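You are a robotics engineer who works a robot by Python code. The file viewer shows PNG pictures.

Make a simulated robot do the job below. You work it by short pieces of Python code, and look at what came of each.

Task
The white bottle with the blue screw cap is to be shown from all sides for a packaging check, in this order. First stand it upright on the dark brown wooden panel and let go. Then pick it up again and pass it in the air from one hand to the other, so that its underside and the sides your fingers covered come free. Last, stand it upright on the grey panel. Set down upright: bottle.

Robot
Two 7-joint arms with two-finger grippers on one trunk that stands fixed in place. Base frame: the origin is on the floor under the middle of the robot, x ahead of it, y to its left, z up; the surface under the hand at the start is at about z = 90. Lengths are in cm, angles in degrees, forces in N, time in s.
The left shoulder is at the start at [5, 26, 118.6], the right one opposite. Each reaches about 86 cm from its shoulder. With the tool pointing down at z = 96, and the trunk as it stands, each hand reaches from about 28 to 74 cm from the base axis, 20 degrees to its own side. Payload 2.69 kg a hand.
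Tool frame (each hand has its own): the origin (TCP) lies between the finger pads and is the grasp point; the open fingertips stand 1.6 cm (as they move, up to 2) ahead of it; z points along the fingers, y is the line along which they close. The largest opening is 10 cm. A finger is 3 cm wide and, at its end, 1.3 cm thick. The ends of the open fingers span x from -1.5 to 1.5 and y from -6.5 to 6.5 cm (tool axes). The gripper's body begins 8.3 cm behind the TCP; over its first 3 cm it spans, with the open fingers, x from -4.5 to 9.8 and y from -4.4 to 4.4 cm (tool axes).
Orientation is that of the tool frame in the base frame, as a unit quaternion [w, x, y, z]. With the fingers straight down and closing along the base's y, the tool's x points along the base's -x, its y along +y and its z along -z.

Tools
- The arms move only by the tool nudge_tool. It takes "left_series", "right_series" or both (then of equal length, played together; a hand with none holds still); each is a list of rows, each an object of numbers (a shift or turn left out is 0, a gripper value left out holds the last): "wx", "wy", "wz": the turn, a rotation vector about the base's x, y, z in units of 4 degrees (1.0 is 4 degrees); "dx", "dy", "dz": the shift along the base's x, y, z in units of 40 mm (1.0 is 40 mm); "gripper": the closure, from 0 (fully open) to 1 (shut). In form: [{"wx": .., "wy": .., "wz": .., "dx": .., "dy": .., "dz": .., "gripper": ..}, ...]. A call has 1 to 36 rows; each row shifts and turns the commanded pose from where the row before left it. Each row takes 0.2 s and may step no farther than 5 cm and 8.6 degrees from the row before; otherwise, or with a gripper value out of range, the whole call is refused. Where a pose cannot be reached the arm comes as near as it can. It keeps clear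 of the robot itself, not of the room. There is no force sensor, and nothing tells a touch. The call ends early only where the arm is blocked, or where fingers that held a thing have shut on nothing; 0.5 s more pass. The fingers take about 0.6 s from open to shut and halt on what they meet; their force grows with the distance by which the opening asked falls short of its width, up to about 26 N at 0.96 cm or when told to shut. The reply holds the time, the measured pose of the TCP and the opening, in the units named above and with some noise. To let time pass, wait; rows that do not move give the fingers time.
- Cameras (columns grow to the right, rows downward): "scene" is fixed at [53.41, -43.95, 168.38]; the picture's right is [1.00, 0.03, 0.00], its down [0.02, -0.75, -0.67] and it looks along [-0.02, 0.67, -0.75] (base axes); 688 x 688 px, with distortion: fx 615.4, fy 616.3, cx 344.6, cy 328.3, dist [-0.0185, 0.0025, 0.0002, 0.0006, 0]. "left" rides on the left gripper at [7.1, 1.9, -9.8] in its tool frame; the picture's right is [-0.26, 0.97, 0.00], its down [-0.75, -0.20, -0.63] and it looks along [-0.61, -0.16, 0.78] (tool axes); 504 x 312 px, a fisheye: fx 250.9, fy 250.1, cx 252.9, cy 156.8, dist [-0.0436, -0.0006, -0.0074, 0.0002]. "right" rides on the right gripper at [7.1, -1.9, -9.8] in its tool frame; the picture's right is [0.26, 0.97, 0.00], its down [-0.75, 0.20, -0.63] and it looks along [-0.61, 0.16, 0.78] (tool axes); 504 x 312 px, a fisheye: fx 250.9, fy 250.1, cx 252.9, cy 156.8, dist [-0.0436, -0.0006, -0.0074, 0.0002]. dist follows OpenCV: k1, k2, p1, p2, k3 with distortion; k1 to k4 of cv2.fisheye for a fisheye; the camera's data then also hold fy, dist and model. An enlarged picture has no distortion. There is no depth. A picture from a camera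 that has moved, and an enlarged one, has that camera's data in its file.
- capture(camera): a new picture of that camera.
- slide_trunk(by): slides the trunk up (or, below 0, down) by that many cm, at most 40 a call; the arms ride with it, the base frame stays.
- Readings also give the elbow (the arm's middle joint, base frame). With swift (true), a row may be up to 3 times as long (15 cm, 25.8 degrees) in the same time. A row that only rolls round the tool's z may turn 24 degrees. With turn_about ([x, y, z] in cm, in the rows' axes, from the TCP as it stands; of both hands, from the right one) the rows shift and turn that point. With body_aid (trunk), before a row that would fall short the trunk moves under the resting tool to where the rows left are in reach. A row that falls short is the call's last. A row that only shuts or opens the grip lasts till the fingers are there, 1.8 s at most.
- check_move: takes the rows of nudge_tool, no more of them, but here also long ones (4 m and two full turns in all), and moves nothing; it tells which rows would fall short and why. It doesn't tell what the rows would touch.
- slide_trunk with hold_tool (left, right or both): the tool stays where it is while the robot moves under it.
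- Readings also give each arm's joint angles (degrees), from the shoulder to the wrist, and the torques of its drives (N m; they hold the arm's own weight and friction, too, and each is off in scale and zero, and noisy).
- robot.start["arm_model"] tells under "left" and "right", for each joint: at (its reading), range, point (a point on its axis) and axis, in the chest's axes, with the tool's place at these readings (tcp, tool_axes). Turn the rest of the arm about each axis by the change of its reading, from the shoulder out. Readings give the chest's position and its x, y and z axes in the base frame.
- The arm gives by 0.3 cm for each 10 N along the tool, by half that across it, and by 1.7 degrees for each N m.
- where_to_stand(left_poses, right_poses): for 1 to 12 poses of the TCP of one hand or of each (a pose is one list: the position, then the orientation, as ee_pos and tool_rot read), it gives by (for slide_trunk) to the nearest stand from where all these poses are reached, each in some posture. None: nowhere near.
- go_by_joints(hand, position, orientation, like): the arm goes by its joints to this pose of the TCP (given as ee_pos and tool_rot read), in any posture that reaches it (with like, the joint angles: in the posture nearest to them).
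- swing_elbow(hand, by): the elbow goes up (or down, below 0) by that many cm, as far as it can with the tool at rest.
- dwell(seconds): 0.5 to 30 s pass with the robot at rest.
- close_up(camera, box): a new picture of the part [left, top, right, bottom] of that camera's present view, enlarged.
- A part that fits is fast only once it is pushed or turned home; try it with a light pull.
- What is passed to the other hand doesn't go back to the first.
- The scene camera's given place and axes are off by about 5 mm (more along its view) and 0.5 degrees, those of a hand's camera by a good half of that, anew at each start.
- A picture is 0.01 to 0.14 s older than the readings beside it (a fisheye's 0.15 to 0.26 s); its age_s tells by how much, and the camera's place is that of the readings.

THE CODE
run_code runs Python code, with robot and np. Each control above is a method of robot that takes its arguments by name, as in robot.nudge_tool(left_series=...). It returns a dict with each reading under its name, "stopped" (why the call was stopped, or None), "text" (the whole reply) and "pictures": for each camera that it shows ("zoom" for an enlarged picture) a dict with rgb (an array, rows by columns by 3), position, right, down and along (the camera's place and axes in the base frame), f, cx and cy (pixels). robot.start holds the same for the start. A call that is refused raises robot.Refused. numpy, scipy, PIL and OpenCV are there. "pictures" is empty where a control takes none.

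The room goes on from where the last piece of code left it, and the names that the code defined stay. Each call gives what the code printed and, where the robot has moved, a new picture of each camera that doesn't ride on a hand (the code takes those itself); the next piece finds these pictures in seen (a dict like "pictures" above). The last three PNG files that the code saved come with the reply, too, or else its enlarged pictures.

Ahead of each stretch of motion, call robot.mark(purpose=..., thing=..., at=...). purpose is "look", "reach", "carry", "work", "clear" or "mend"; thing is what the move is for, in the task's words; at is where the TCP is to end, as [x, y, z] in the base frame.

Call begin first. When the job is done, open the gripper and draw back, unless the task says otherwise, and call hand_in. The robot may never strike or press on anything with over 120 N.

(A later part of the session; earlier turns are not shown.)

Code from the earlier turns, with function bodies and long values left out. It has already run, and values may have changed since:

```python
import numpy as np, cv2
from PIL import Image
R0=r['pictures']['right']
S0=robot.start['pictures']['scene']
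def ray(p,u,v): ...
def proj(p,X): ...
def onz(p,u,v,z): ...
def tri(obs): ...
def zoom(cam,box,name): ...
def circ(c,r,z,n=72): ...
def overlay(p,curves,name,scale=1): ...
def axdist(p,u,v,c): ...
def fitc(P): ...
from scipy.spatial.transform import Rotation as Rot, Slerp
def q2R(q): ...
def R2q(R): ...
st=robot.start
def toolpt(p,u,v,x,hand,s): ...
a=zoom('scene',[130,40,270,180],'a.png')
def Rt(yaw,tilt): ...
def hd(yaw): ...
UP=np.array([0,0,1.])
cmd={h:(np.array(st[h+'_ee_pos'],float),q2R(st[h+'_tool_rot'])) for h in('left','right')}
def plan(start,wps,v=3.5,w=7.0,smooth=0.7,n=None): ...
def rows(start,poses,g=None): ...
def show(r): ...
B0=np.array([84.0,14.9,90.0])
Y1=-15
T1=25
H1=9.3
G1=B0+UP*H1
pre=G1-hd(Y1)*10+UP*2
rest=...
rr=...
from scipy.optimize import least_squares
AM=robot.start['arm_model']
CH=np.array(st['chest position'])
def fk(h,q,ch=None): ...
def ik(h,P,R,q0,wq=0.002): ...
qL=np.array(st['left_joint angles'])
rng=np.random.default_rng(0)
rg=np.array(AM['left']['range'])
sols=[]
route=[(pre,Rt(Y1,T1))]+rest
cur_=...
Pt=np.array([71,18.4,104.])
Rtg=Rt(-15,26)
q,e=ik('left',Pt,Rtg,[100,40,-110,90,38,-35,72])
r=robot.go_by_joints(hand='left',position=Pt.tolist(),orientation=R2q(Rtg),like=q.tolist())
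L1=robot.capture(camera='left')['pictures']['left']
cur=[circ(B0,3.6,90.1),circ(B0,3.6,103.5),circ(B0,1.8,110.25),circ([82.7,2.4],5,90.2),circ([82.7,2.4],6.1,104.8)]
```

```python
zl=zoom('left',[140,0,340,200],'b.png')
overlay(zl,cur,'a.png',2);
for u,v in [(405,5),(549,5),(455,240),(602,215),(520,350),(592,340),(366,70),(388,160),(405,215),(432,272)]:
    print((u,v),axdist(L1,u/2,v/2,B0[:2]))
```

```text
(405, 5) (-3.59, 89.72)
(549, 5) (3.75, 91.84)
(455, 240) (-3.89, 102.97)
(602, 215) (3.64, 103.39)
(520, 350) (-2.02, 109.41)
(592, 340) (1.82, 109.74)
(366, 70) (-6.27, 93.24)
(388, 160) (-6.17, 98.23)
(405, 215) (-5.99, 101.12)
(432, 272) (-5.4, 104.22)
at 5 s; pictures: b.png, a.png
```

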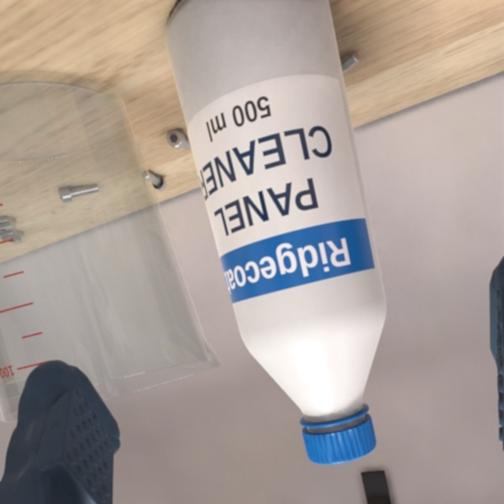

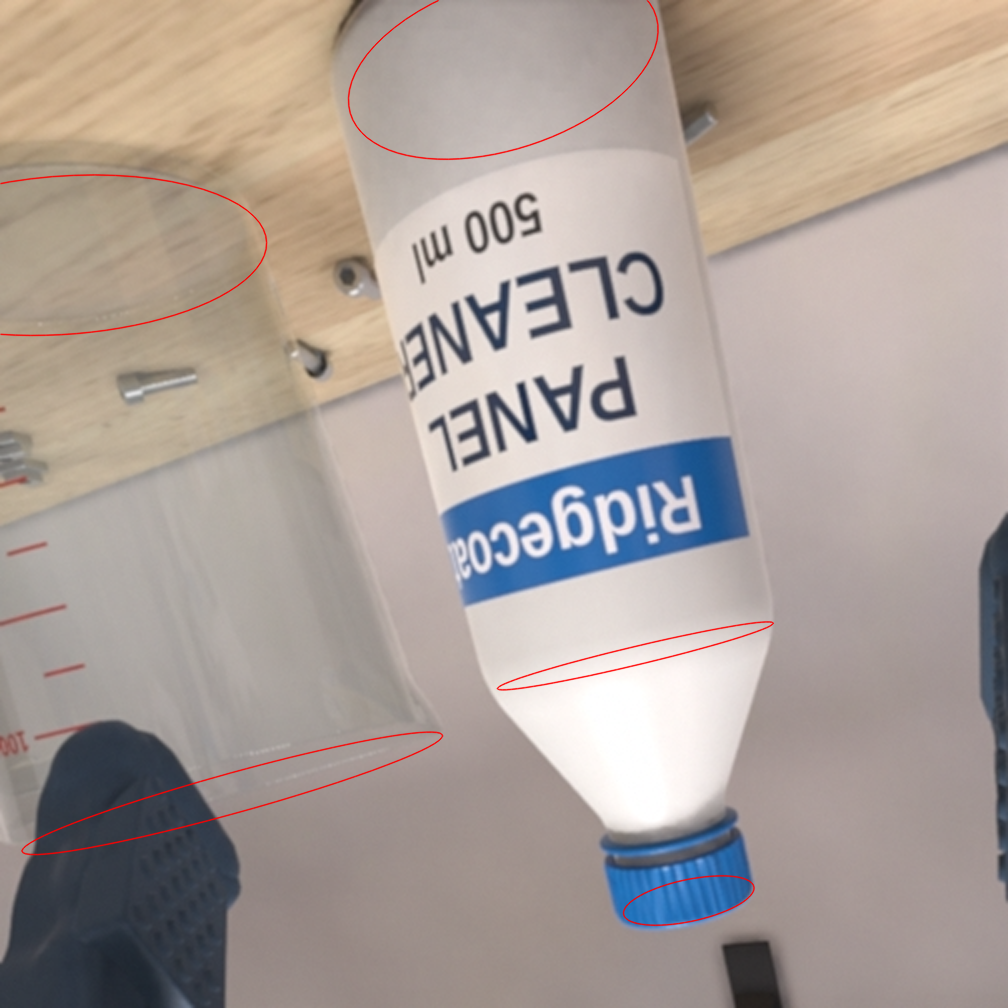

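```python
def move(h,wps,g=None,check=True,**k):
    ps=plan(cmd[h],wps,**k); rs=rows(cmd[h],ps,g)
    if check:
        t=robot.check_move(**{h+'_series':rs})['text']
        if 'every row' not in t: print(t); return None
    r=robot.nudge_tool(**{h+'_series':rs}); cmd[h]=ps[-1]; print(len(rs),'rows'); show(r); return r
B0=np.array([83.9,14.95,90.]); G1=B0+UP*H1
r=move('left',[(G1-hd(Y1)*5+UP*0.8,Rt(Y1,T1)),(G1,Rt(Y1,T1))],g=0.06,v=2.2)
L2=robot.capture(camera='left')['pictures']['left']
overlay(L2,[circ(B0,3.6,z) for z in (96,99.3,103.5)],'a.png',2)
z=zoom('scene',[430,250,670,490],'b.png')
```

```text
10 rows
stopped None t 7.0 chest [-0.04, -0.05, 118.53]
left [83.88, 14.93, 99.21] yaw -14.9 tilt 25.1 roll 0.2 w 9.36 [88.4, 12.9, -114.2, 41.8, 55.1, -13.4, 56.8] [22.02, -0.97, 4.79, -3.12, -0.17, 0.52, -0.16] elbow [37.49, 31.79, 116.99]
right [43.97, -7.7, 119.81] yaw -0.0 tilt 90.0 roll 0.0 w 9.99 [103.9, 20.1, -69.8, 91.8, -74.9, 113.9, -102.7] [14.65, -0.32, 6.37, -2.61, -0.18, 0.11, -0.04] elbow [35.58, -35.48, 127.03]
at 7 s; pictures: scene, a.png, b.png
```

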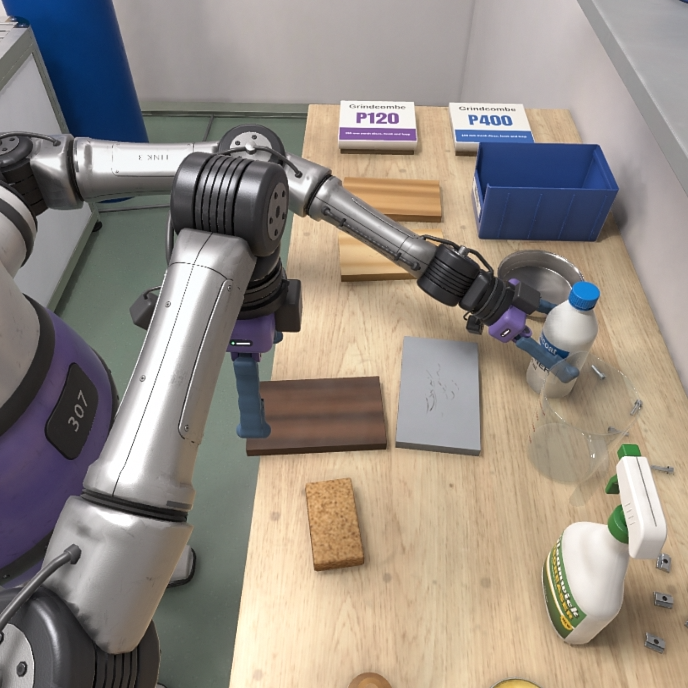

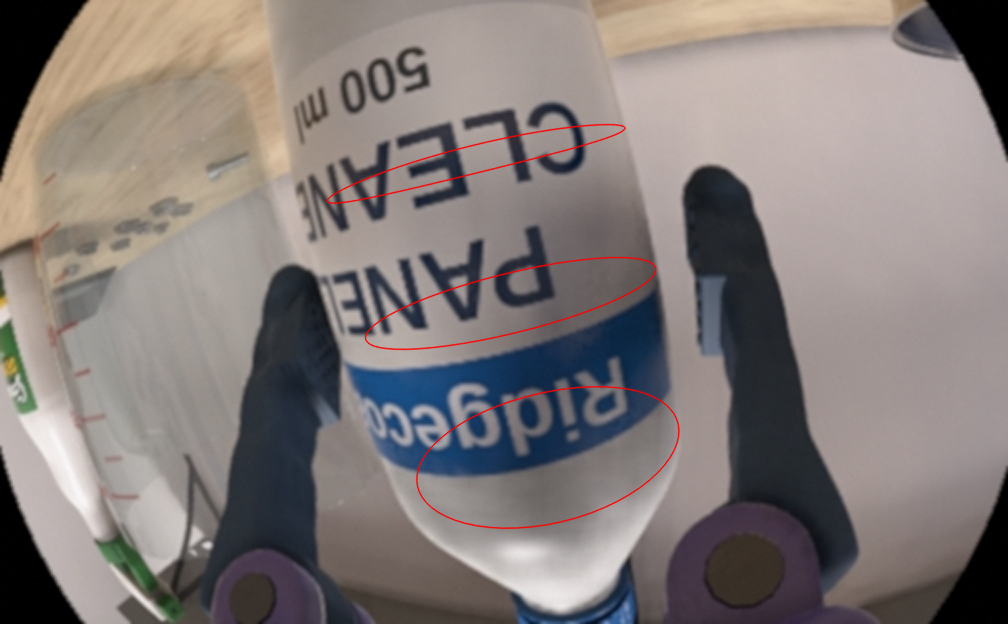

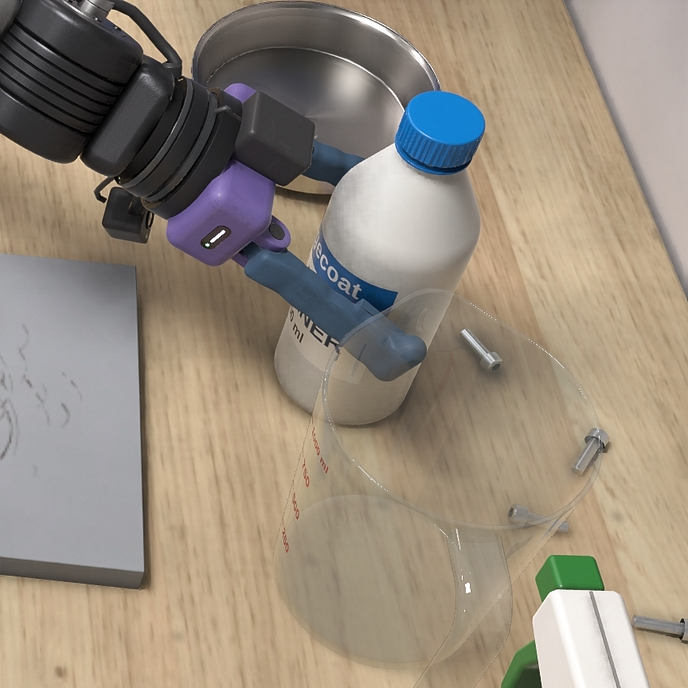

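```python
np.set_printoptions(precision=2,suppress=True,linewidth=160)
def sd(p,u,v,c):
    o,d=ray(p,u,v); n=np.array([-d[1],d[0]])/np.linalg.norm(d[:2]); return (o[:2]-c)@n
obs=[(L1,405/2,5/2,-1),(L1,549/2,5/2,1),(L1,447/2,207/2,-1),(L1,588/2,175/2,1),(L2,292/2,170/2,-1),(L2,348/2,365/2,-1),(L2,625/2,128/2,1),(L2,660/2,292/2,1)]
s=least_squares(lambda x:[sd(p,u,v,x[:2])-k*x[2] for p,u,v,k in obs],[84,15,3.6]);print(s.x,s.fun)
for rad in (3.6,3.7):
    s=least_squares(lambda x:[sd(p,u,v,x[:2])-k*rad for p,u,v,k in obs[4:]],[84,15]);d=np.r_[s.x,0]-np.r_[r['left_ee_pos'][:2],0];print(rad,s.x,s.fun,'along',d@hd(Y1),'lateral',d@hd(Y1+90))
```

```text
[82.3  15.4   3.38] [ 0.14  0.2  -0.13 -0.12 -0.02  0.01 -0.04 -0.04]
3.6 [82.94 15.07] [-0.01  0.01 -0.    0.  ] along -0.9455036111787279 lateral -0.10667460883217354
3.7 [83.22 14.94] [-0.01  0.02 -0.    0.  ] along -0.6426317539208698 lateral -0.16063323894533818
at 7 s; pictures: none, as the robot has not moved
```

```python
r=robot.nudge_tool(left_series=[{'gripper':0.45}]);show(r)
L3=robot.capture(camera='left')['pictures']['left']
overlay(L3,[],'a.png',2)
z3=zoom('scene',[430,250,670,490],'b.png')
```

```text
stopped None t 7.5 chest [-0.04, -0.05, 118.53]
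left [83.89, 14.93, 99.23] yaw -14.8 tilt 25.0 roll 0.1 w 7.44 [88.4, 12.9, -114.2, 41.7, 55.0, -13.3, 56.8] [21.39, -0.09, 5.41, -3.09, -0.34, 0.61, -0.15] elbow [37.49, 31.79, 116.99]
right [43.97, -7.7, 119.81] yaw -0.0 tilt 90.0 roll 0.0 w 9.99 [103.9, 20.1, -69.8, 91.8, -74.9, 113.9, -102.7] [14.92, -0.85, 6.34, -2.62, -0.21, 0.11, -0.02] elbow [35.58, -35.48, 127.03]
at 8 s; pictures: scene, a.png, b.png
```

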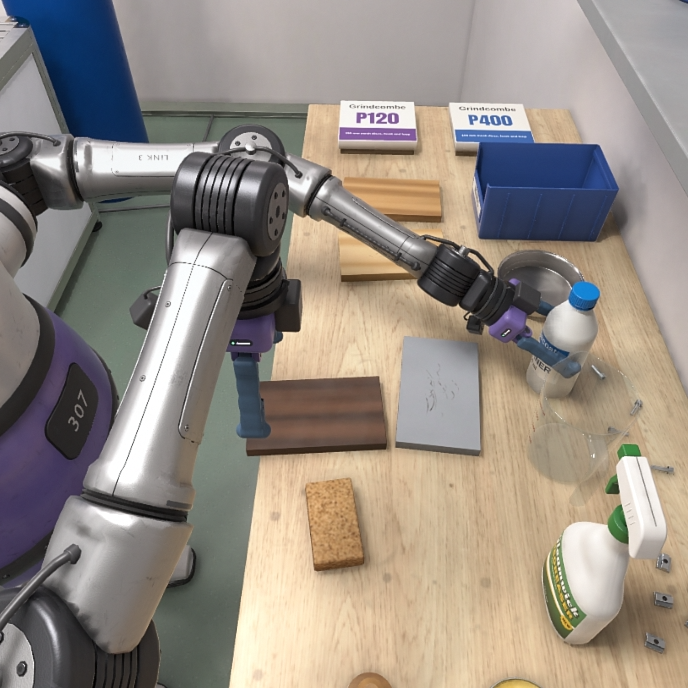

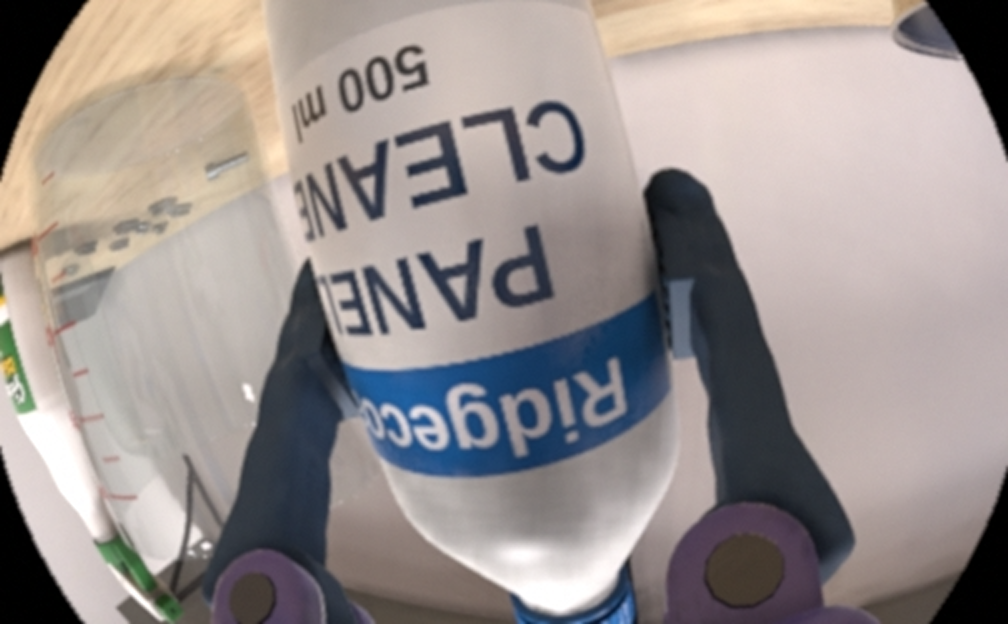

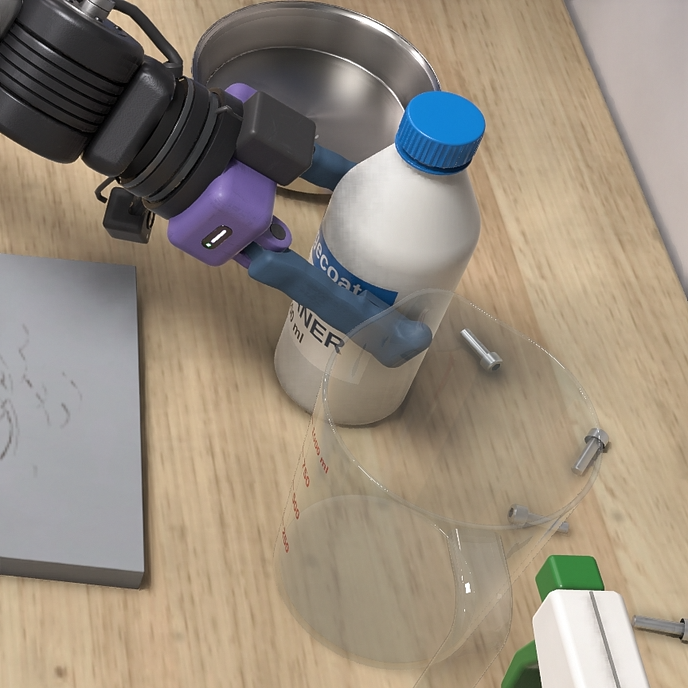

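```python
Y2=-50
BR=np.array([48.5,7.2,91.55]); P2=BR+hd(Y2)*0.7+UP*H1
robot.mark(purpose='carry',thing='white bottle to the dark brown wooden panel',at=P2.tolist())
r=move('left',[(G1+[-0.7,0.7,2.5],Rt(Y1,T1)),(G1+[-5,1.8,5.5],Rt(Y1-3,T1)),(P2+[3,0.8,3.6],Rt(Y2+2,T1)),(P2+UP*1.8,Rt(Y2,T1))],v=2.8,smooth=0.8)
L4=robot.capture(camera='left')['pictures']['left']
R4=robot.capture(camera='right')['pictures']['right']
Bn=np.array(r['left_ee_pos'])-hd(Y2)*0.7-UP*9.23
def bot(B): return [circ(B,3.65,B[2]),circ(B,3.65,B[2]+13.5),circ(B,1.85,B[2]+20.25)]
overlay(L4,[],'a.png',2);overlay(R4,bot(Bn),'b.png',2)
z4=zoom('scene',[200,250,440,490],'c.png');overlay(z4,bot(Bn),'c.png');
```

```text
18 rows
stopped None t 11.5 chest [-0.02, -0.01, 118.62]
left [49.0, 6.86, 102.57] yaw -50.0 tilt 25.1 roll -0.1 w 7.44 [90.7, 51.3, -105.3, 125.7, 24.0, -27.1, 66.0] [14.52, -0.14, 8.84, 0.59, -0.74, 0.58, -0.1] elbow [27.09, 50.61, 118.17]
right [43.99, -7.7, 119.81] yaw -0.0 tilt 90.0 roll 0.0 w 9.99 [103.9, 20.1, -69.8, 91.7, -74.9, 113.9, -102.8] [14.88, -1.08, 6.34, -2.59, -0.23, 0.09, -0.04] elbow [35.48, -35.75, 126.77]
at 12 s; pictures: scene, a.png, b.png, c.png
```

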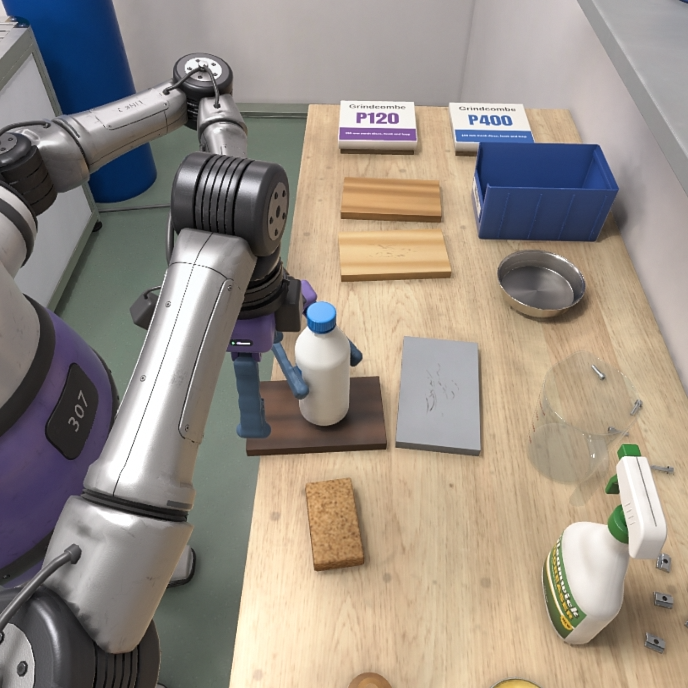

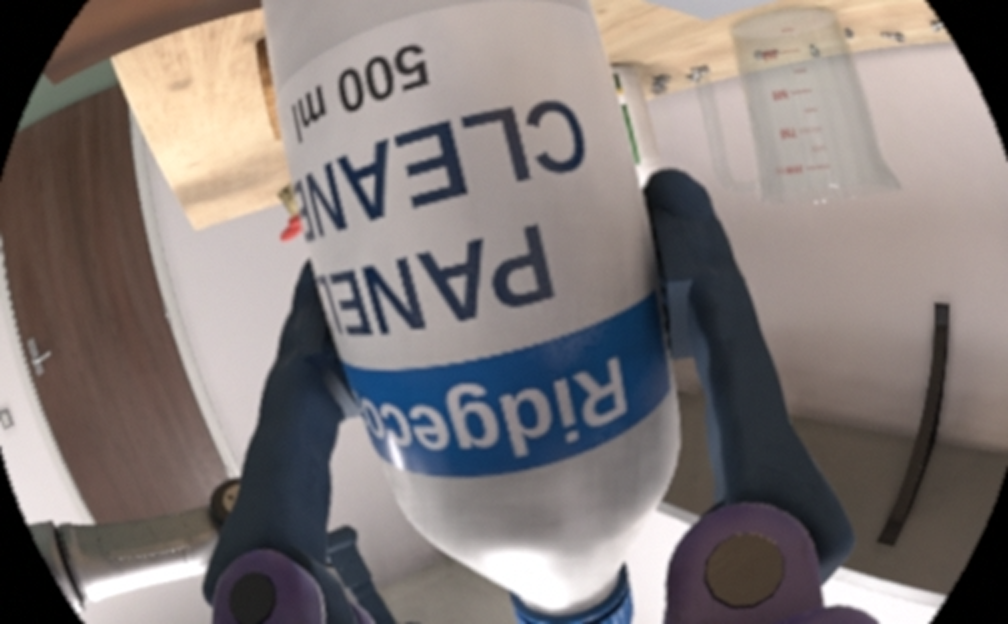

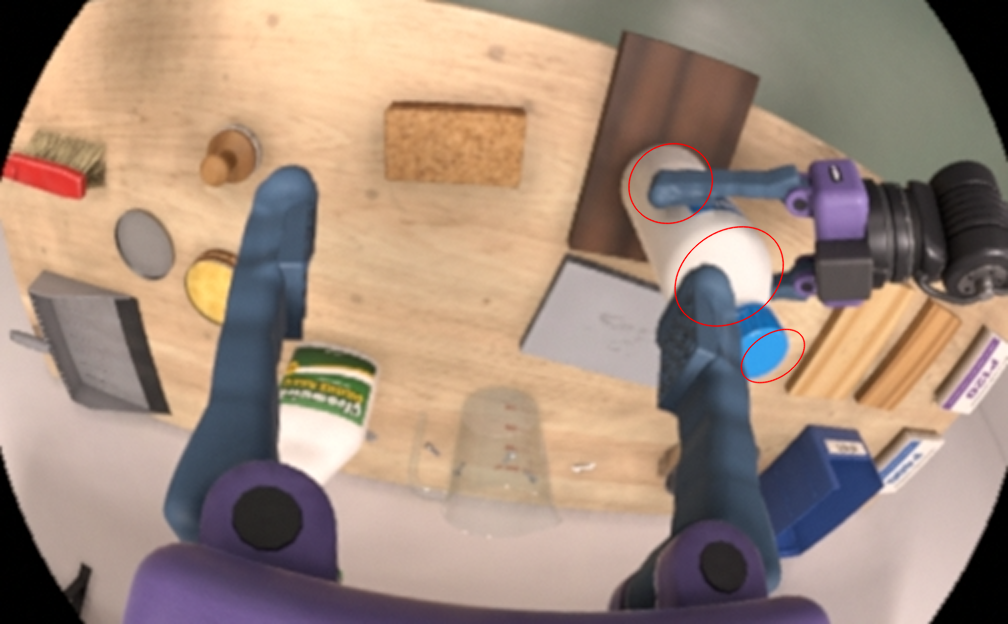

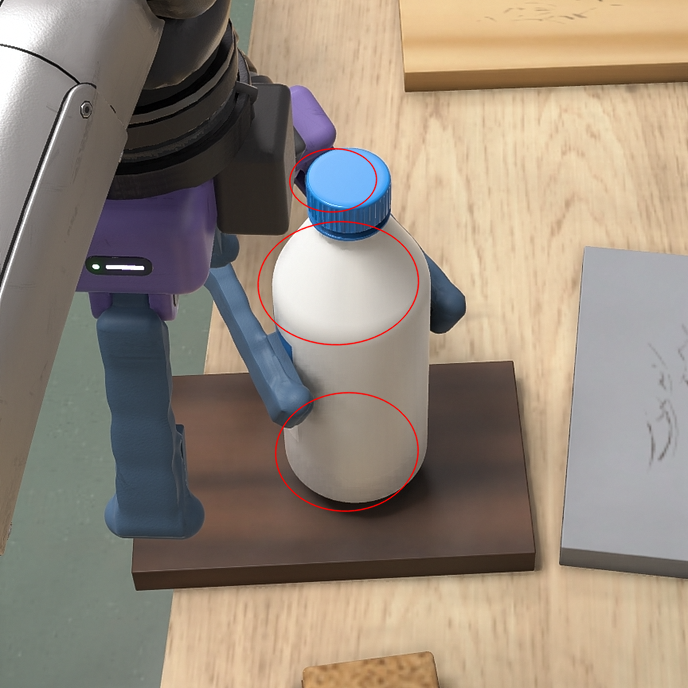

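```python
P2[2]=100.8
r=move('left',[(P2,Rt(Y2,T1))],v=1.2,smooth=0.5)
z5=zoom('scene',[270,350,390,470],'c.png')
```

```text
4 rows
stopped None t 12.6 chest [-0.03, -0.02, 118.49]
left [48.97, 6.79, 101.11] yaw -50.0 tilt 24.9 roll 0.1 w 7.44 [86.9, 51.2, -104.0, 124.9, 20.4, -26.9, 66.5] [11.87, -0.49, 4.84, 0.07, 0.0, 0.06, -0.17] elbow [26.81, 50.29, 116.95]
right [43.74, -7.67, 119.87] yaw -0.0 tilt 90.0 roll 0.0 w 9.99 [103.9, 20.1, -69.8, 91.8, -74.9, 113.9, -102.7] [14.34, -0.12, 6.29, -2.41, -0.26, 0.06, -0.03] elbow [35.51, -35.45, 126.92]
at 13 s; pictures: scene, c.png
```

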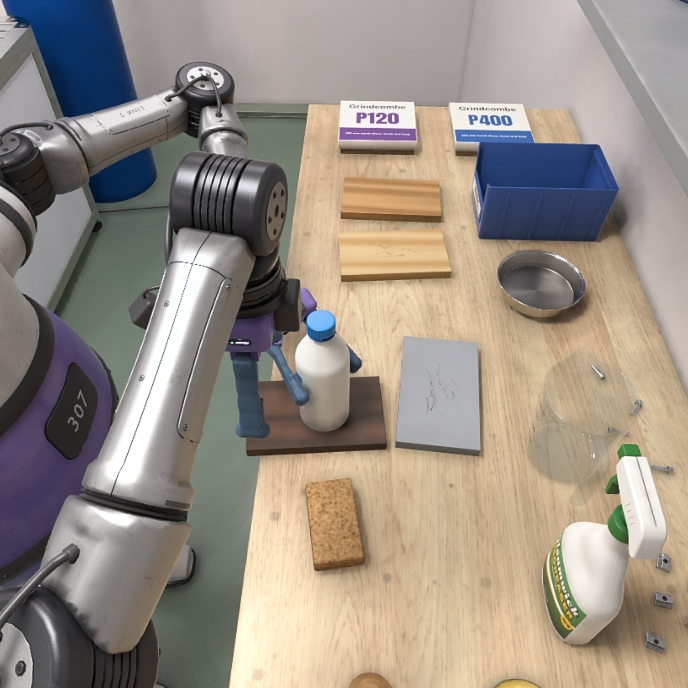

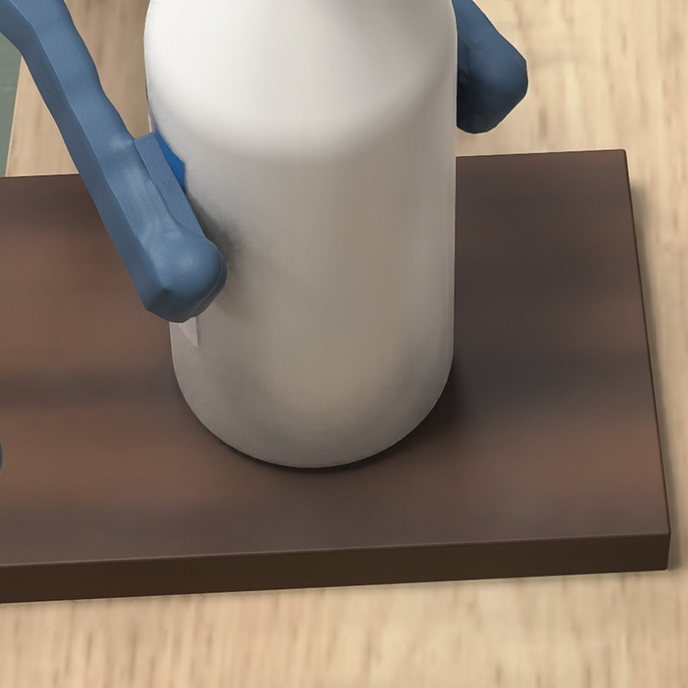

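```python
r5=r
def boxc(x,y,z):
    return np.array([[a,b,c] for a in x for b in y for c in z],float)
def parts(h,w):
    s=1 if h=='left' else -1
    P={'body':boxc([-2.4,2.4],[-3.9,3.9],[-12,-8.5]),'box':boxc([-4.5,-2.3],[-2.3,2.3],[-13,-8.6])}
    al=np.array([-0.61,-0.16*s,0.78]);ri=np.array([-0.26*s,0.97,0]);dn=np.array([-0.75,-0.2*s,-0.63])
    P['cam']=np.array([7.1,1.9*s,-9.8])+boxc([-1.2,1.2],[-1.2,1.2],[-2.5,0])@np.stack([ri,dn,al])
    ang=(10-w)/2/8.3
    for k in(1,-1):
        def fin(poly,hw):
            o=[]
            for y,z in poly:
                dy,dz=y-3.3,z+8.1
                yy,zz=3.3+dy*np.cos(ang)-dz*np.sin(ang),-8.1+dy*np.sin(ang)+dz*np.cos(ang)
                o+=[[hw,k*yy,zz],[-hw,k*yy,zz]]
            return np.array(o)
        P['tip%d'%k]=fin([(4.9,-0.3),(5.4,1.6),(6.5,1.4),(6.4,-0.5)],1.5)
        P['fin%d'%k]=fin([(4.9,-0.3),(6.4,-0.5),(6.1,-2),(4.6,-8.3),(2.9,-7.5),(3.7,-4.3)],1.15)
        P['lug%d'%k]=boxc([-1.5,1.5],[k*2.3,k*4.2],[-8.5,-6.9])
    return P
from scipy.spatial import ConvexHull
def drawg(p,h,rd,name,scale=1):
    im=np.ascontiguousarray(p['rgb']).copy()
    if scale!=1: im=cv2.resize(im,None,fx=scale,fy=scale,interpolation=cv2.INTER_CUBIC)
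    R=q2R(rd[h+'_tool_rot']);P=np.array(rd[h+'_ee_pos'])
    for k,v in parts(h,rd[h+'_width']).items():
        uv=proj(p,v@R.T+P)*scale;hh=cv2.convexHull(uv.astype(np.float32))
        cv2.polylines(im,[(hh*16).astype(np.int32)],True,(255,0,0),1,cv2.LINE_AA,4)
    Image.fromarray(im).save(name)
zr5=zoom('right',[310,30,500,220],'x.png')
drawg(zr5,'left',r5,'a.png',1.6)
drawg(a,'left',st,'b.png')
drawg(z3,'left',{'left_tool_rot':R2q(Rt(-14.8,25)),'left_ee_pos':[83.89,14.93,99.23],'left_width':7.44},'c.png')
```

```text
at 13 s; pictures: a.png, b.png, c.png
```

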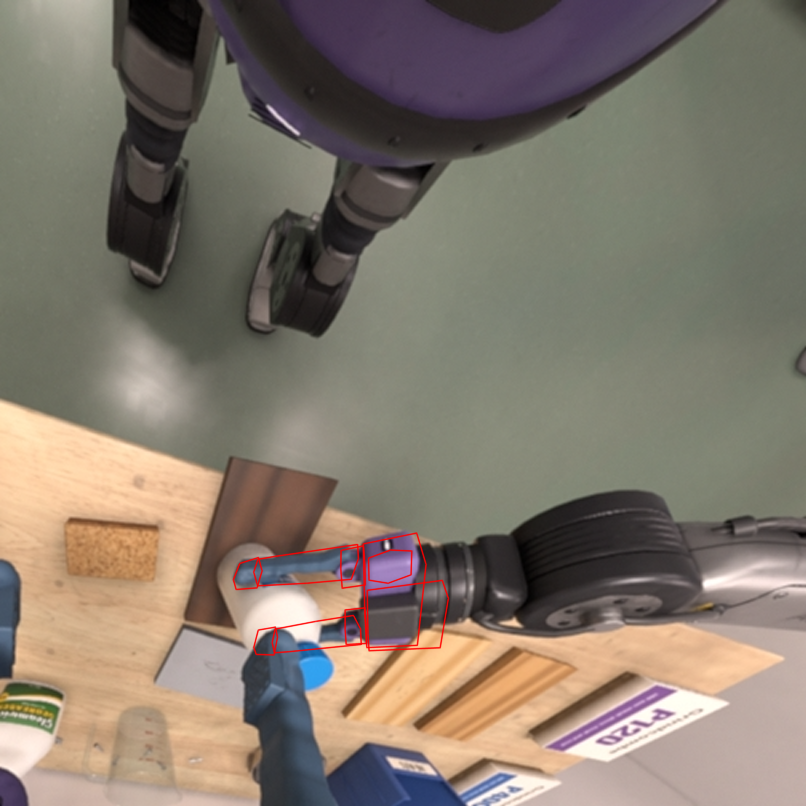

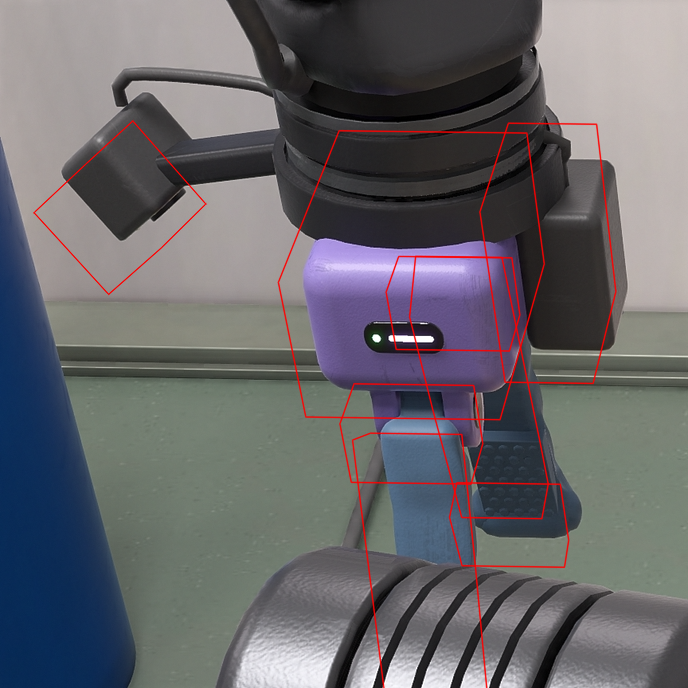

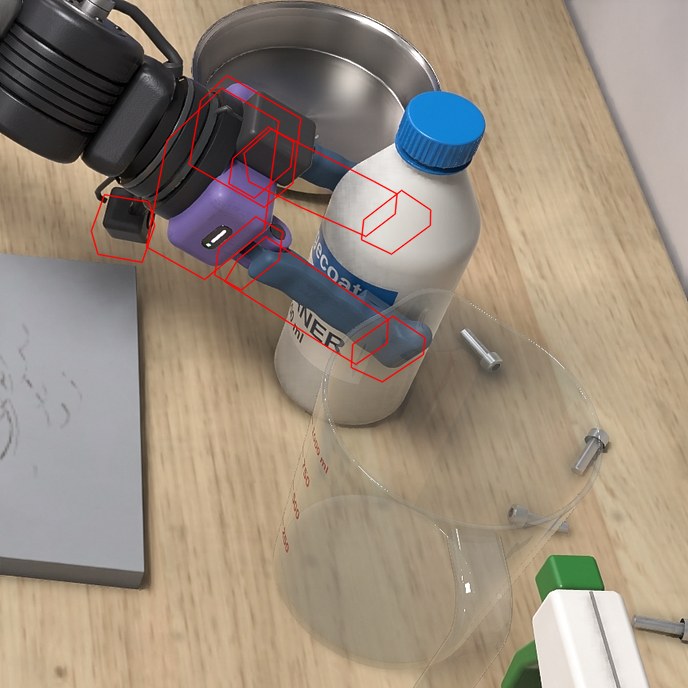

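```python
from scipy.spatial import cKDTree
from functools import lru_cache
@lru_cache(None)
def cloud(h,w):
    out=[]
    for k,v in parts(h,w).items():
        H=ConvexHull(v)
        for s in H.simplices:
            A,B,C=v[s];n=int(max(np.linalg.norm(A-B),np.linalg.norm(A-C),np.linalg.norm(B-C))/0.35)+1
            for i in range(n+1):
                for j in range(n+1-i): out.append(A+(B-A)*i/n+(C-A)*j/n)
    return np.unique((np.array(out)/0.15).round(),axis=0)*0.15
@lru_cache(None)
def tree(h,w): return cKDTree(cloud(h,w))
def gap(pl,wl,pr,wr):
    X=(cloud('right',wr)[::3]@pr[1].T+pr[0]-pl[0])@pl[1]
    return min(3,tree('left',wl).query(X,distance_upper_bound=3)[0].min())
def test(hl,tl,hr,tr,ang,dl=0.,dr=0.3,slope=25):
    yl=-ang/2;yr=ang/2
    pl=(UP*hl+hd(yl)*dl,Rt(yl,tl));pr=(UP*hr+hd(yr)*dr,Rt(yr,tr))
    ap=Rt(yr,slope)[:,2]
    g1=min(gap(pl,7.4,(pr[0]-ap*s,pr[1]),10) for s in (0,2,4,6,8))
    g2=gap(pl,7.4,pr,7.4)
    g3=min(gap((pl[0]-hd(yl)*s,pl[1]),10,pr,7.4) for s in (0,2,4,6,8))
    return np.array([g1,g2,g3])
for hl,tl in [(4.5,28),(5,25),(4.5,25),(4,30)]:
    for hr,tr in [(10.8,15),(10.6,25)]:
        print(hl,tl,hr,tr,'cam z %.1f'%(91.85+hl+(cloud('left',10)@Rt(0,tl).T)[:,2].min()),[(ang,test(hl,tl,hr,tr,ang).round(1).tolist()) for ang in(90,110,125,140)])
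```

```text
4.5 28 10.8 15 cam z 92.7 [(90, [0.0, 0.3, 0.3]), (110, [0.0, 0.3, 0.3]), (125, [0.0, 0.4, 0.4]), (140, [0.3, 0.7, 0.8])]
4.5 28 10.6 25 cam z 92.7 [(90, [0.0, 0.3, 0.3]), (110, [0.1, 0.4, 0.4]), (125, [0.0, 0.6, 0.6]), (140, [0.2, 0.4, 0.6])]
5 25 10.8 15 cam z 92.5 [(90, [0.0, 0.7, 0.7]), (110, [0.0, 0.7, 0.7]), (125, [0.1, 0.8, 0.8]), (140, [0.3, 0.6, 0.7])]
5 25 10.6 25 cam z 92.5 [(90, [0.0, 0.8, 0.8]), (110, [0.0, 0.8, 0.8]), (125, [0.0, 0.6, 0.8]), (140, [0.1, 0.3, 0.5])]
4.5 25 10.8 15 cam z 92.0 [(90, [0.0, 0.6, 0.6]), (110, [0.0, 0.5, 0.5]), (125, [0.1, 0.6, 0.6]), (140, [0.7, 1.0, 1.0])]
4.5 25 10.6 25 cam z 92.0 [(90, [0.0, 0.6, 0.6]), (110, [0.0, 0.7, 0.7]), (125, [0.1, 0.8, 0.8]), (140, [0.5, 0.7, 0.8])]
4 30 10.8 15 cam z 92.8 [(90, [0.0, 0.1, 0.1]), (110, [0.0, 0.1, 0.1]), (125, [0.0, 0.1, 0.1]), (140, [0.3, 0.4, 0.4])]
4 30 10.6 25 cam z 92.8 [(90, [0.0, 0.1, 0.1]), (110, [0.0, 0.0, 0.0]), (125, [0.0, 0.2, 0.2]), (140, [0.3, 0.6, 0.6])]
at 13 s; pictures: none, as the robot has not moved
```

```python
def Ru(yaw,tilt): return Rt(yaw,tilt)@np.diag([-1,-1,1.])
def test2(hl,tl,hr,tr,ang,dl=0.2,dr=0.2):
    yl=-ang/2;yr=ang/2
    pl=(UP*hl+hd(yl)*dl,Rt(yl,tl));pr=(UP*hr+hd(yr)*dr,Ru(yr,tr))
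    g1=min(gap(pl,7.4,(pr[0]-hd(yr)*s,pr[1]),10) for s in (0,2,4,6,8))
    g2=gap(pl,7.4,pr,7.4)
    g3=min(gap((pl[0]-hd(yl)*s+UP*s*0.3,pl[1]),9.4,pr,7.4) for s in (0,1,2,4,6,8))
    return np.array([g1,g2,g3])
for hl,tl in [(10.8,25),(10.8,15),(9.3,25)]:
    for hr,tr in [(4.5,12),(5,8),(4,15),(5.2,4)]:
        print(hl,tl,hr,tr,'low %.1f'%(hr+(cloud('right',10)@Ru(0,tr).T)[:,2].min()),[(ang,test2(hl,tl,hr,tr,ang).round(1).tolist()) for ang in(80,95,110,125)])
```

```text
10.8 25 4.5 12 low 1.9 [(80, [1.5, 1.5, 0.3]), (95, [2.3, 2.3, 1.3]), (110, [2.3, 2.3, 1.6]), (125, [2.1, 2.0, 1.6])]
10.8 25 5 8 low 1.7 [(80, [2.1, 2.0, 0.8]), (95, [2.4, 2.5, 1.8]), (110, [2.4, 2.3, 1.7]), (125, [2.2, 2.1, 1.6])]
10.8 25 4 15 low 1.9 [(80, [1.0, 1.1, 0.1]), (95, [1.8, 1.8, 0.8]), (110, [2.3, 2.3, 1.4]), (125, [2.1, 2.0, 1.7])]
10.8 25 5.2 4 low 1.3 [(80, [2.4, 2.2, 1.4]), (95, [2.6, 2.8, 2.1]), (110, [2.7, 2.6, 2.0]), (125, [2.4, 2.2, 1.9])]
10.8 15 4.5 12 low 1.9 [(80, [1.6, 1.6, 0.2]), (95, [2.2, 2.3, 1.3]), (110, [2.4, 2.4, 1.6]), (125, [2.2, 2.1, 1.6])]
10.8 15 5 8 low 1.7 [(80, [2.2, 2.1, 0.8]), (95, [2.3, 2.4, 1.8]), (110, [2.5, 2.5, 1.9]), (125, [2.3, 2.2, 1.7])]
10.8 15 4 15 low 1.9 [(80, [1.1, 1.1, 0.1]), (95, [2.0, 2.0, 0.8]), (110, [2.3, 2.3, 1.5]), (125, [2.2, 2.1, 1.7])]
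10.8 15 5.2 4 low 1.3 [(80, [2.4, 2.2, 1.4]), (95, [2.5, 2.7, 2.2]), (110, [2.8, 2.7, 2.2]), (125, [2.6, 2.4, 2.0])]
9.3 25 4.5 12 low 1.9 [(80, [1.5, 1.0, 0.5]), (95, [1.7, 1.7, 0.8]), (110, [1.6, 1.4, 0.5]), (125, [1.2, 0.9, 0.4])]
9.3 25 5 8 low 1.7 [(80, [1.4, 1.0, 0.7]), (95, [1.8, 1.8, 0.8]), (110, [1.6, 1.3, 0.7]), (125, [1.1, 0.8, 0.4])]
9.3 25 4 15 low 1.9 [(80, [1.4, 1.1, 0.5]), (95, [1.7, 1.7, 0.9]), (110, [1.6, 1.5, 0.5]), (125, [1.3, 1.1, 0.5])]
9.3 25 5.2 4 low 1.3 [(80, [1.5, 1.1, 0.9]), (95, [2.0, 2.0, 1.1]), (110, [1.7, 1.4, 0.9]), (125, [1.2, 0.9, 0.6])]
at 13 s; pictures: none, as the robot has not moved
```

```python
ZP=91.88; HL=10.8; TL=21
back=P2-hd(Y2)*6.5; back[2]=ZP+HL
robot.mark(purpose='clear',thing='white bottle on the dark brown wooden panel',at=back.tolist())
ps=plan(cmd['left'],[(back,Rt(Y2,TL))],v=2.5,smooth=0.5)
rs=[{'gripper':0.0}]+rows(cmd['left'],ps,0.0)+[{'gripper':0.0}]*4
r=robot.nudge_tool(left_series=rs);cmd['left']=ps[-1];show(r)
L6=robot.capture(camera='left')['pictures']['left']
BR=np.array([48.97,6.79,ZP])-hd(Y2)*0.7
overlay(L6,bot(BR),'a.png',2)
z6=zoom('scene',[200,250,440,490],'c.png')
```

```text
stopped None t 14.9 chest [-0.05, -0.09, 118.56]
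left [44.83, 11.68, 102.54] yaw -50.0 tilt 21.3 roll 0.1 w 9.94 [83.8, 65.5, -102.1, 134.7, 15.6, -22.8, 65.6] [11.22, -0.27, 6.5, 1.07, -0.34, 0.37, -0.13] elbow [20.29, 55.08, 116.44]
right [43.74, -7.68, 119.79] yaw -0.0 tilt 90.0 roll 0.0 w 9.99 [103.9, 20.1, -69.8, 91.8, -74.9, 113.9, -102.8] [14.95, -0.93, 6.28, -2.68, -0.22, 0.11, -0.03] elbow [35.62, -35.79, 126.91]
at 15 s; pictures: scene, a.png, c.png
```

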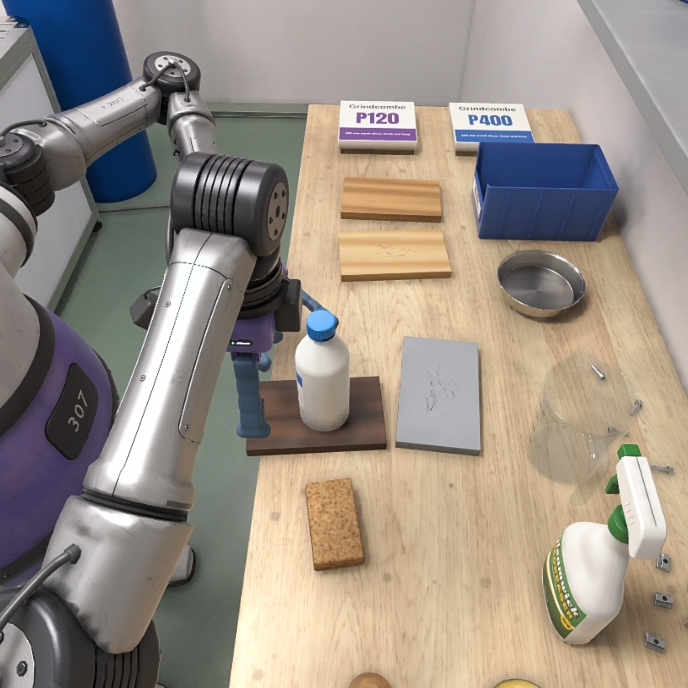

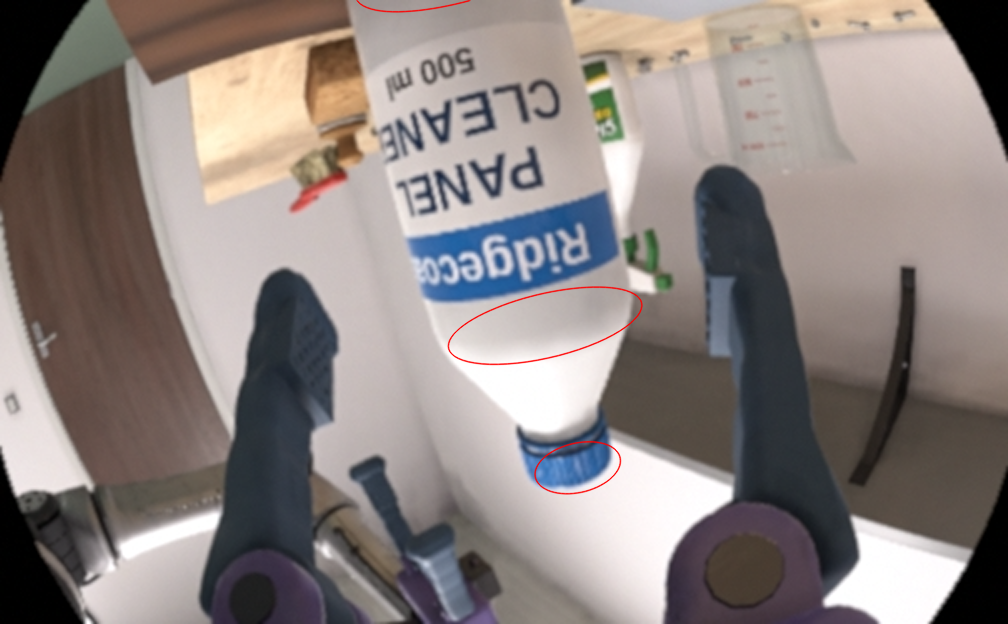

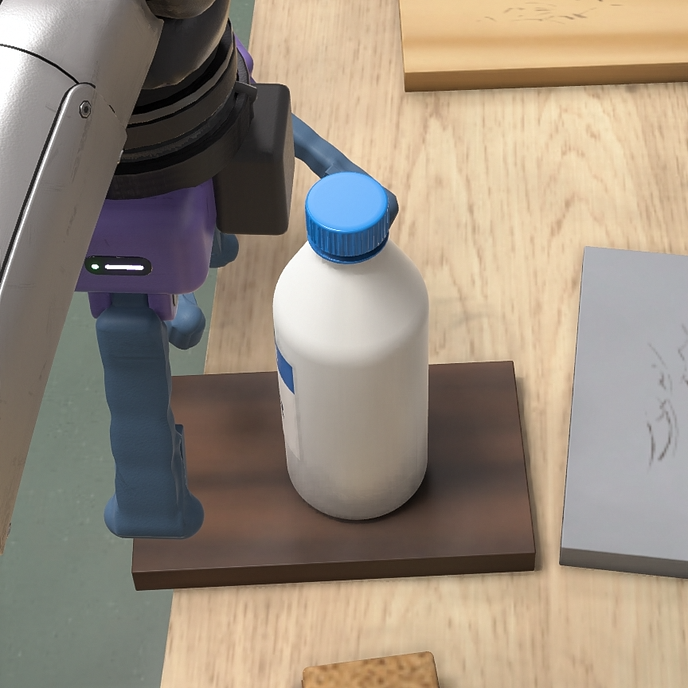

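```python
r=robot.dwell(seconds=1.0);show(r)
L6=robot.capture(camera='left')['pictures']['left'];overlay(L6,bot(BR),'a.png',2)
G2=np.array([48.97,6.79,ZP+HL])-hd(Y2)*0.3
HB=np.array([58,6,101.]); YL=-55; YR=48; HR=4.7; TR=11
PL=HB+hd(YL)*0.4+UP*HL; PR=HB+hd(YR)*0.4+UP*HR
GB=np.array([66.1,11.7,ZP]); YF=42; PF=GB+hd(YF)*0.4+UP*HR
wl=[(G2,Rt(Y2,TL)),(G2+UP*3,Rt(Y2,TL)),(PL,Rt(YL,TL)),(PL-hd(YL)*9+UP*3,Rt(YL,TL))]
wr=[(PR-hd(YR)*11,Ru(YR,TR)),(PR,Ru(YR,TR)),(PF+UP*2,Ru(YF,TR)),(PF,Ru(YF,TR)),(PF-hd(YF)*9+UP*2,Ru(YF,TR)),(PF-hd(YF)*16+UP*10,Ru(YF,TR))]
for h,w_ in(('left',wl),('right',wr)):
    print(robot.check_move(**{h+'_series':rows(cmd[h],w_)})['text'])
    q=np.array(r[h+'_joint angles']);cur_=cmd[h]
    for k,wp in enumerate(w_):
        for i,(p,R) in enumerate(plan(cur_,[wp])):
            q,e=ik(h,p,R,q)
            if h=='right' and k==0 and i%3==0: print('    ',p,R[:,2],q,'wrist',fk(h,q)[2][5])
        print(wp[0],q,round(e,2),'elbow',fk(h,q)[2][3],'wrist',fk(h,q)[2][5]);cur_=wp
print('cork',tri([(S0,350,479),(R0,519/2,186/2)]),tri([(S0,306,484),(R0,526/2,112/2)]))
```

```text
stopped None t 15.9 chest [-0.05, -0.09, 118.56]
left [44.84, 11.67, 102.54] yaw -50.0 tilt 21.3 roll 0.1 w 9.94 [83.8, 65.5, -102.1, 134.7, 15.6, -22.8, 65.6] [10.88, 0.28, 6.58, 1.07, -0.38, 0.4, -0.12] elbow [20.29, 55.08, 116.44]
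right [43.73, -7.68, 119.79] yaw -0.0 tilt 90.0 roll 0.0 w 9.99 [103.9, 20.1, -69.8, 91.8, -74.9, 113.9, -102.8] [14.81, -0.44, 6.25, -2.65, -0.21, 0.12, -0.03] elbow [35.62, -35.79, 126.91]
every row is in reach
[ 48.78   7.02 102.68] [ 83.55  53.77 -99.9  126.55  16.46 -25.82  67.87] 0.0 elbow [ 26.01  51.42 115.88] wrist [ 36.48  21.68 110.03]
[ 48.78   7.02 105.68] [  90.07   54.1  -101.31  127.88   23.15  -26.37   66.31] 0.0 elbow [ 26.02  51.55 118.22] wrist [ 36.48  21.68 113.03]
[ 58.23   5.67 111.8 ] [ 116.74   39.68 -123.62  105.77   45.9    -2.33   61.14] 0.0 elbow [ 29.21  45.75 129.5 ] wrist [ 47.25  21.35 119.15]
[ 53.07  13.04 114.8 ] [ 113.76   59.81 -111.78  117.23  101.35  -14.85   -1.44] 0.0 elbow [ 22.04  53.56 125.24] wrist [ 42.09  28.72 122.15]
every row is in reach
     [ 44.    -7.68 119.76] [-0.    0.01 -1.  ] [ 103.76   20.18  -69.75   91.64  -74.84  113.67 -102.47] wrist [ 44.05  -7.81 140.26]
     [ 44.78  -7.02 118.18] [-0.06  0.18 -0.98] [ 99.18  23.81 -67.69  92.38 -72.9  106.08 -92.62] wrist [ 45.98 -10.8  138.29]
     [ 45.78  -6.18 116.14] [-0.07  0.41 -0.91] [ 92.43  29.27 -65.05  95.75 -72.06  94.19 -80.3 ] wrist [ 47.25 -14.66 134.75]
     [ 46.77  -5.35 114.11] [-0.02  0.61 -0.79] [ 84.84  34.99 -62.81 101.11 -73.46  80.1  -67.93] wrist [ 47.13 -17.93 130.29]
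     [ 47.78  -4.51 112.07] [ 0.1   0.76 -0.64] [ 76.69  40.27 -61.54 107.59 -78.2   63.9  -54.03] wrist [ 45.76 -20.14 125.18]
     [ 48.77  -3.67 110.05] [ 0.26  0.84 -0.48] [ 68.7   44.01 -61.82 114.03 -89.41  47.02 -35.35] wrist [ 43.46 -20.86 119.87]
     [ 49.77  -2.83 108.02] [ 0.44  0.83 -0.33] [  57.3    43.36  -58.82  119.3  -115.1    36.63   -6.11] wrist [ 40.65 -19.92 114.74]
     [ 50.73  -2.03 106.06] [ 0.62  0.75 -0.21] [  39.18   34.13  -47.8   122.18 -145.18   40.     18.37] wrist [ 37.91 -17.44 110.35]
[ 50.91  -1.88 105.7 ] [  36.02   31.69  -46.    122.4  -150.15   41.05   21.59] 0.0 elbow [ 23.15 -42.14  96.08] wrist [ 37.44 -16.83 109.61]
[ 58.27   6.3  105.7 ] [  45.76   15.86  -50.92  101.37 -151.5    38.45   18.36] 0.0 elbow [ 29.   -33.56  97.05] wrist [ 44.8   -8.65 109.61]
[66.4  11.97 98.58] [  46.89    0.39  -51.25   72.21 -161.55   24.98   17.38] 0.0 elbow [ 30.03 -24.7   96.94] wrist [ 51.44  -1.49 102.49]
[66.4  11.97 96.58] [  45.6     0.11  -51.6    70.15 -162.25   22.25   17.05] 0.0 elbow [ 29.52 -24.53  96.39] wrist [ 51.44  -1.49 100.49]
[59.71  5.95 98.58] [  35.83   11.4   -48.06   95.54 -164.     33.02   18.46] 0.0 elbow [ 25.26 -31.1   92.91] wrist [ 44.75  -7.51 102.49]
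[ 54.51   1.26 106.58] [  36.48   19.17  -43.75  115.61 -159.52   48.03   21.62] 0.0 elbow [ 25.03 -35.56  94.02] wrist [ 39.55 -12.2  110.49]
cork (array([52.87, -4.08, 92.8 ]), [0.33, 0.33]) (array([46.81, -5.17, 92.97]), [0.53, 0.53])
at 16 s; pictures: scene, a.png
```

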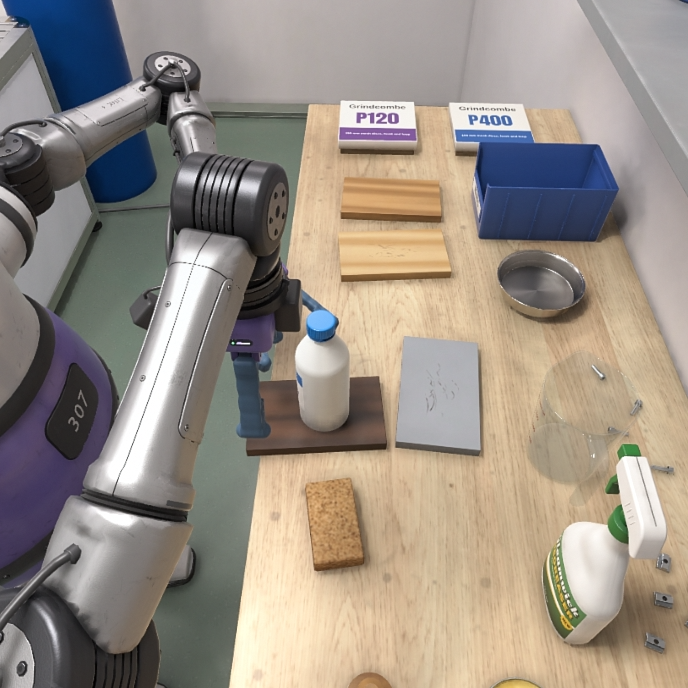

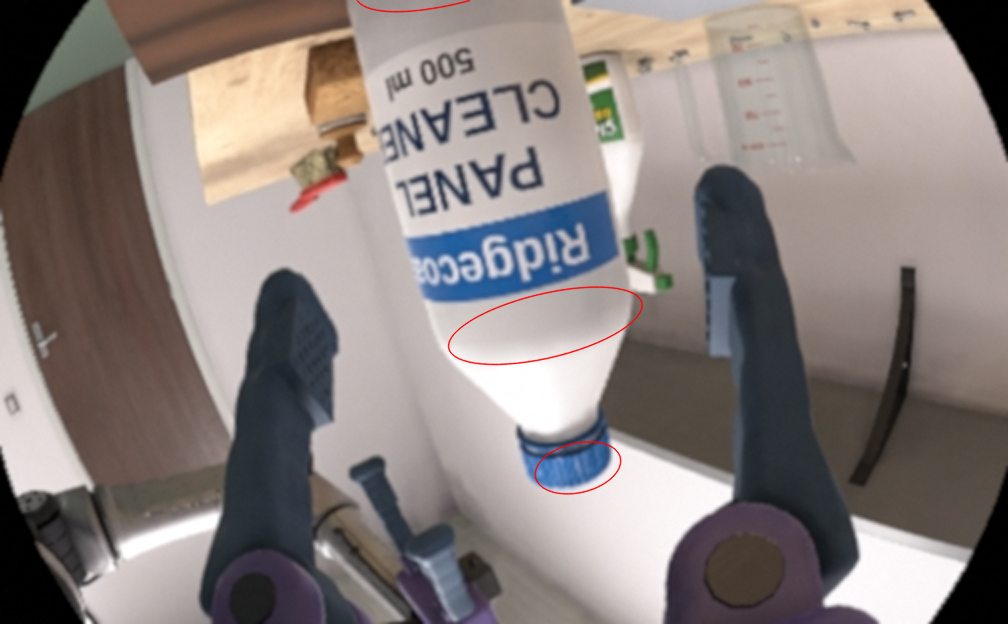

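```python
robot.mark(purpose='reach',thing='white bottle on the dark brown wooden panel',at=G2.tolist())
ps=plan(cmd['left'],[(G2,Rt(Y2,TL))],v=2.2,smooth=0.6)
r=robot.nudge_tool(left_series=rows(cmd['left'],ps,0.0)+[{'gripper':0.0},{'gripper':0.45}]);cmd['left']=ps[-1];show(r);r7=r
L7=robot.capture(camera='left')['pictures']['left'];overlay(L7,[],'a.png',2)
z7=zoom('scene',[200,250,440,490],'c.png')
```

```text
stopped None t 18.2 chest [-0.05, -0.09, 118.51]
left [48.67, 7.0, 102.71] yaw -50.1 tilt 21.2 roll 0.2 w 7.18 [84.5, 53.6, -100.7, 126.7, 16.3, -26.1, 68.4] [12.37, -0.43, 7.26, 0.52, -0.46, 0.21, -0.07] elbow [25.84, 51.34, 116.01]
right [43.73, -7.68, 119.8] yaw -0.0 tilt 90.0 roll 0.0 w 9.99 [103.9, 20.1, -69.8, 91.7, -74.9, 114.0, -102.8] [14.78, -0.55, 6.31, -2.63, -0.21, 0.13, -0.03] elbow [35.62, -35.79, 126.91]
at 18 s; pictures: scene, a.png, c.png
```

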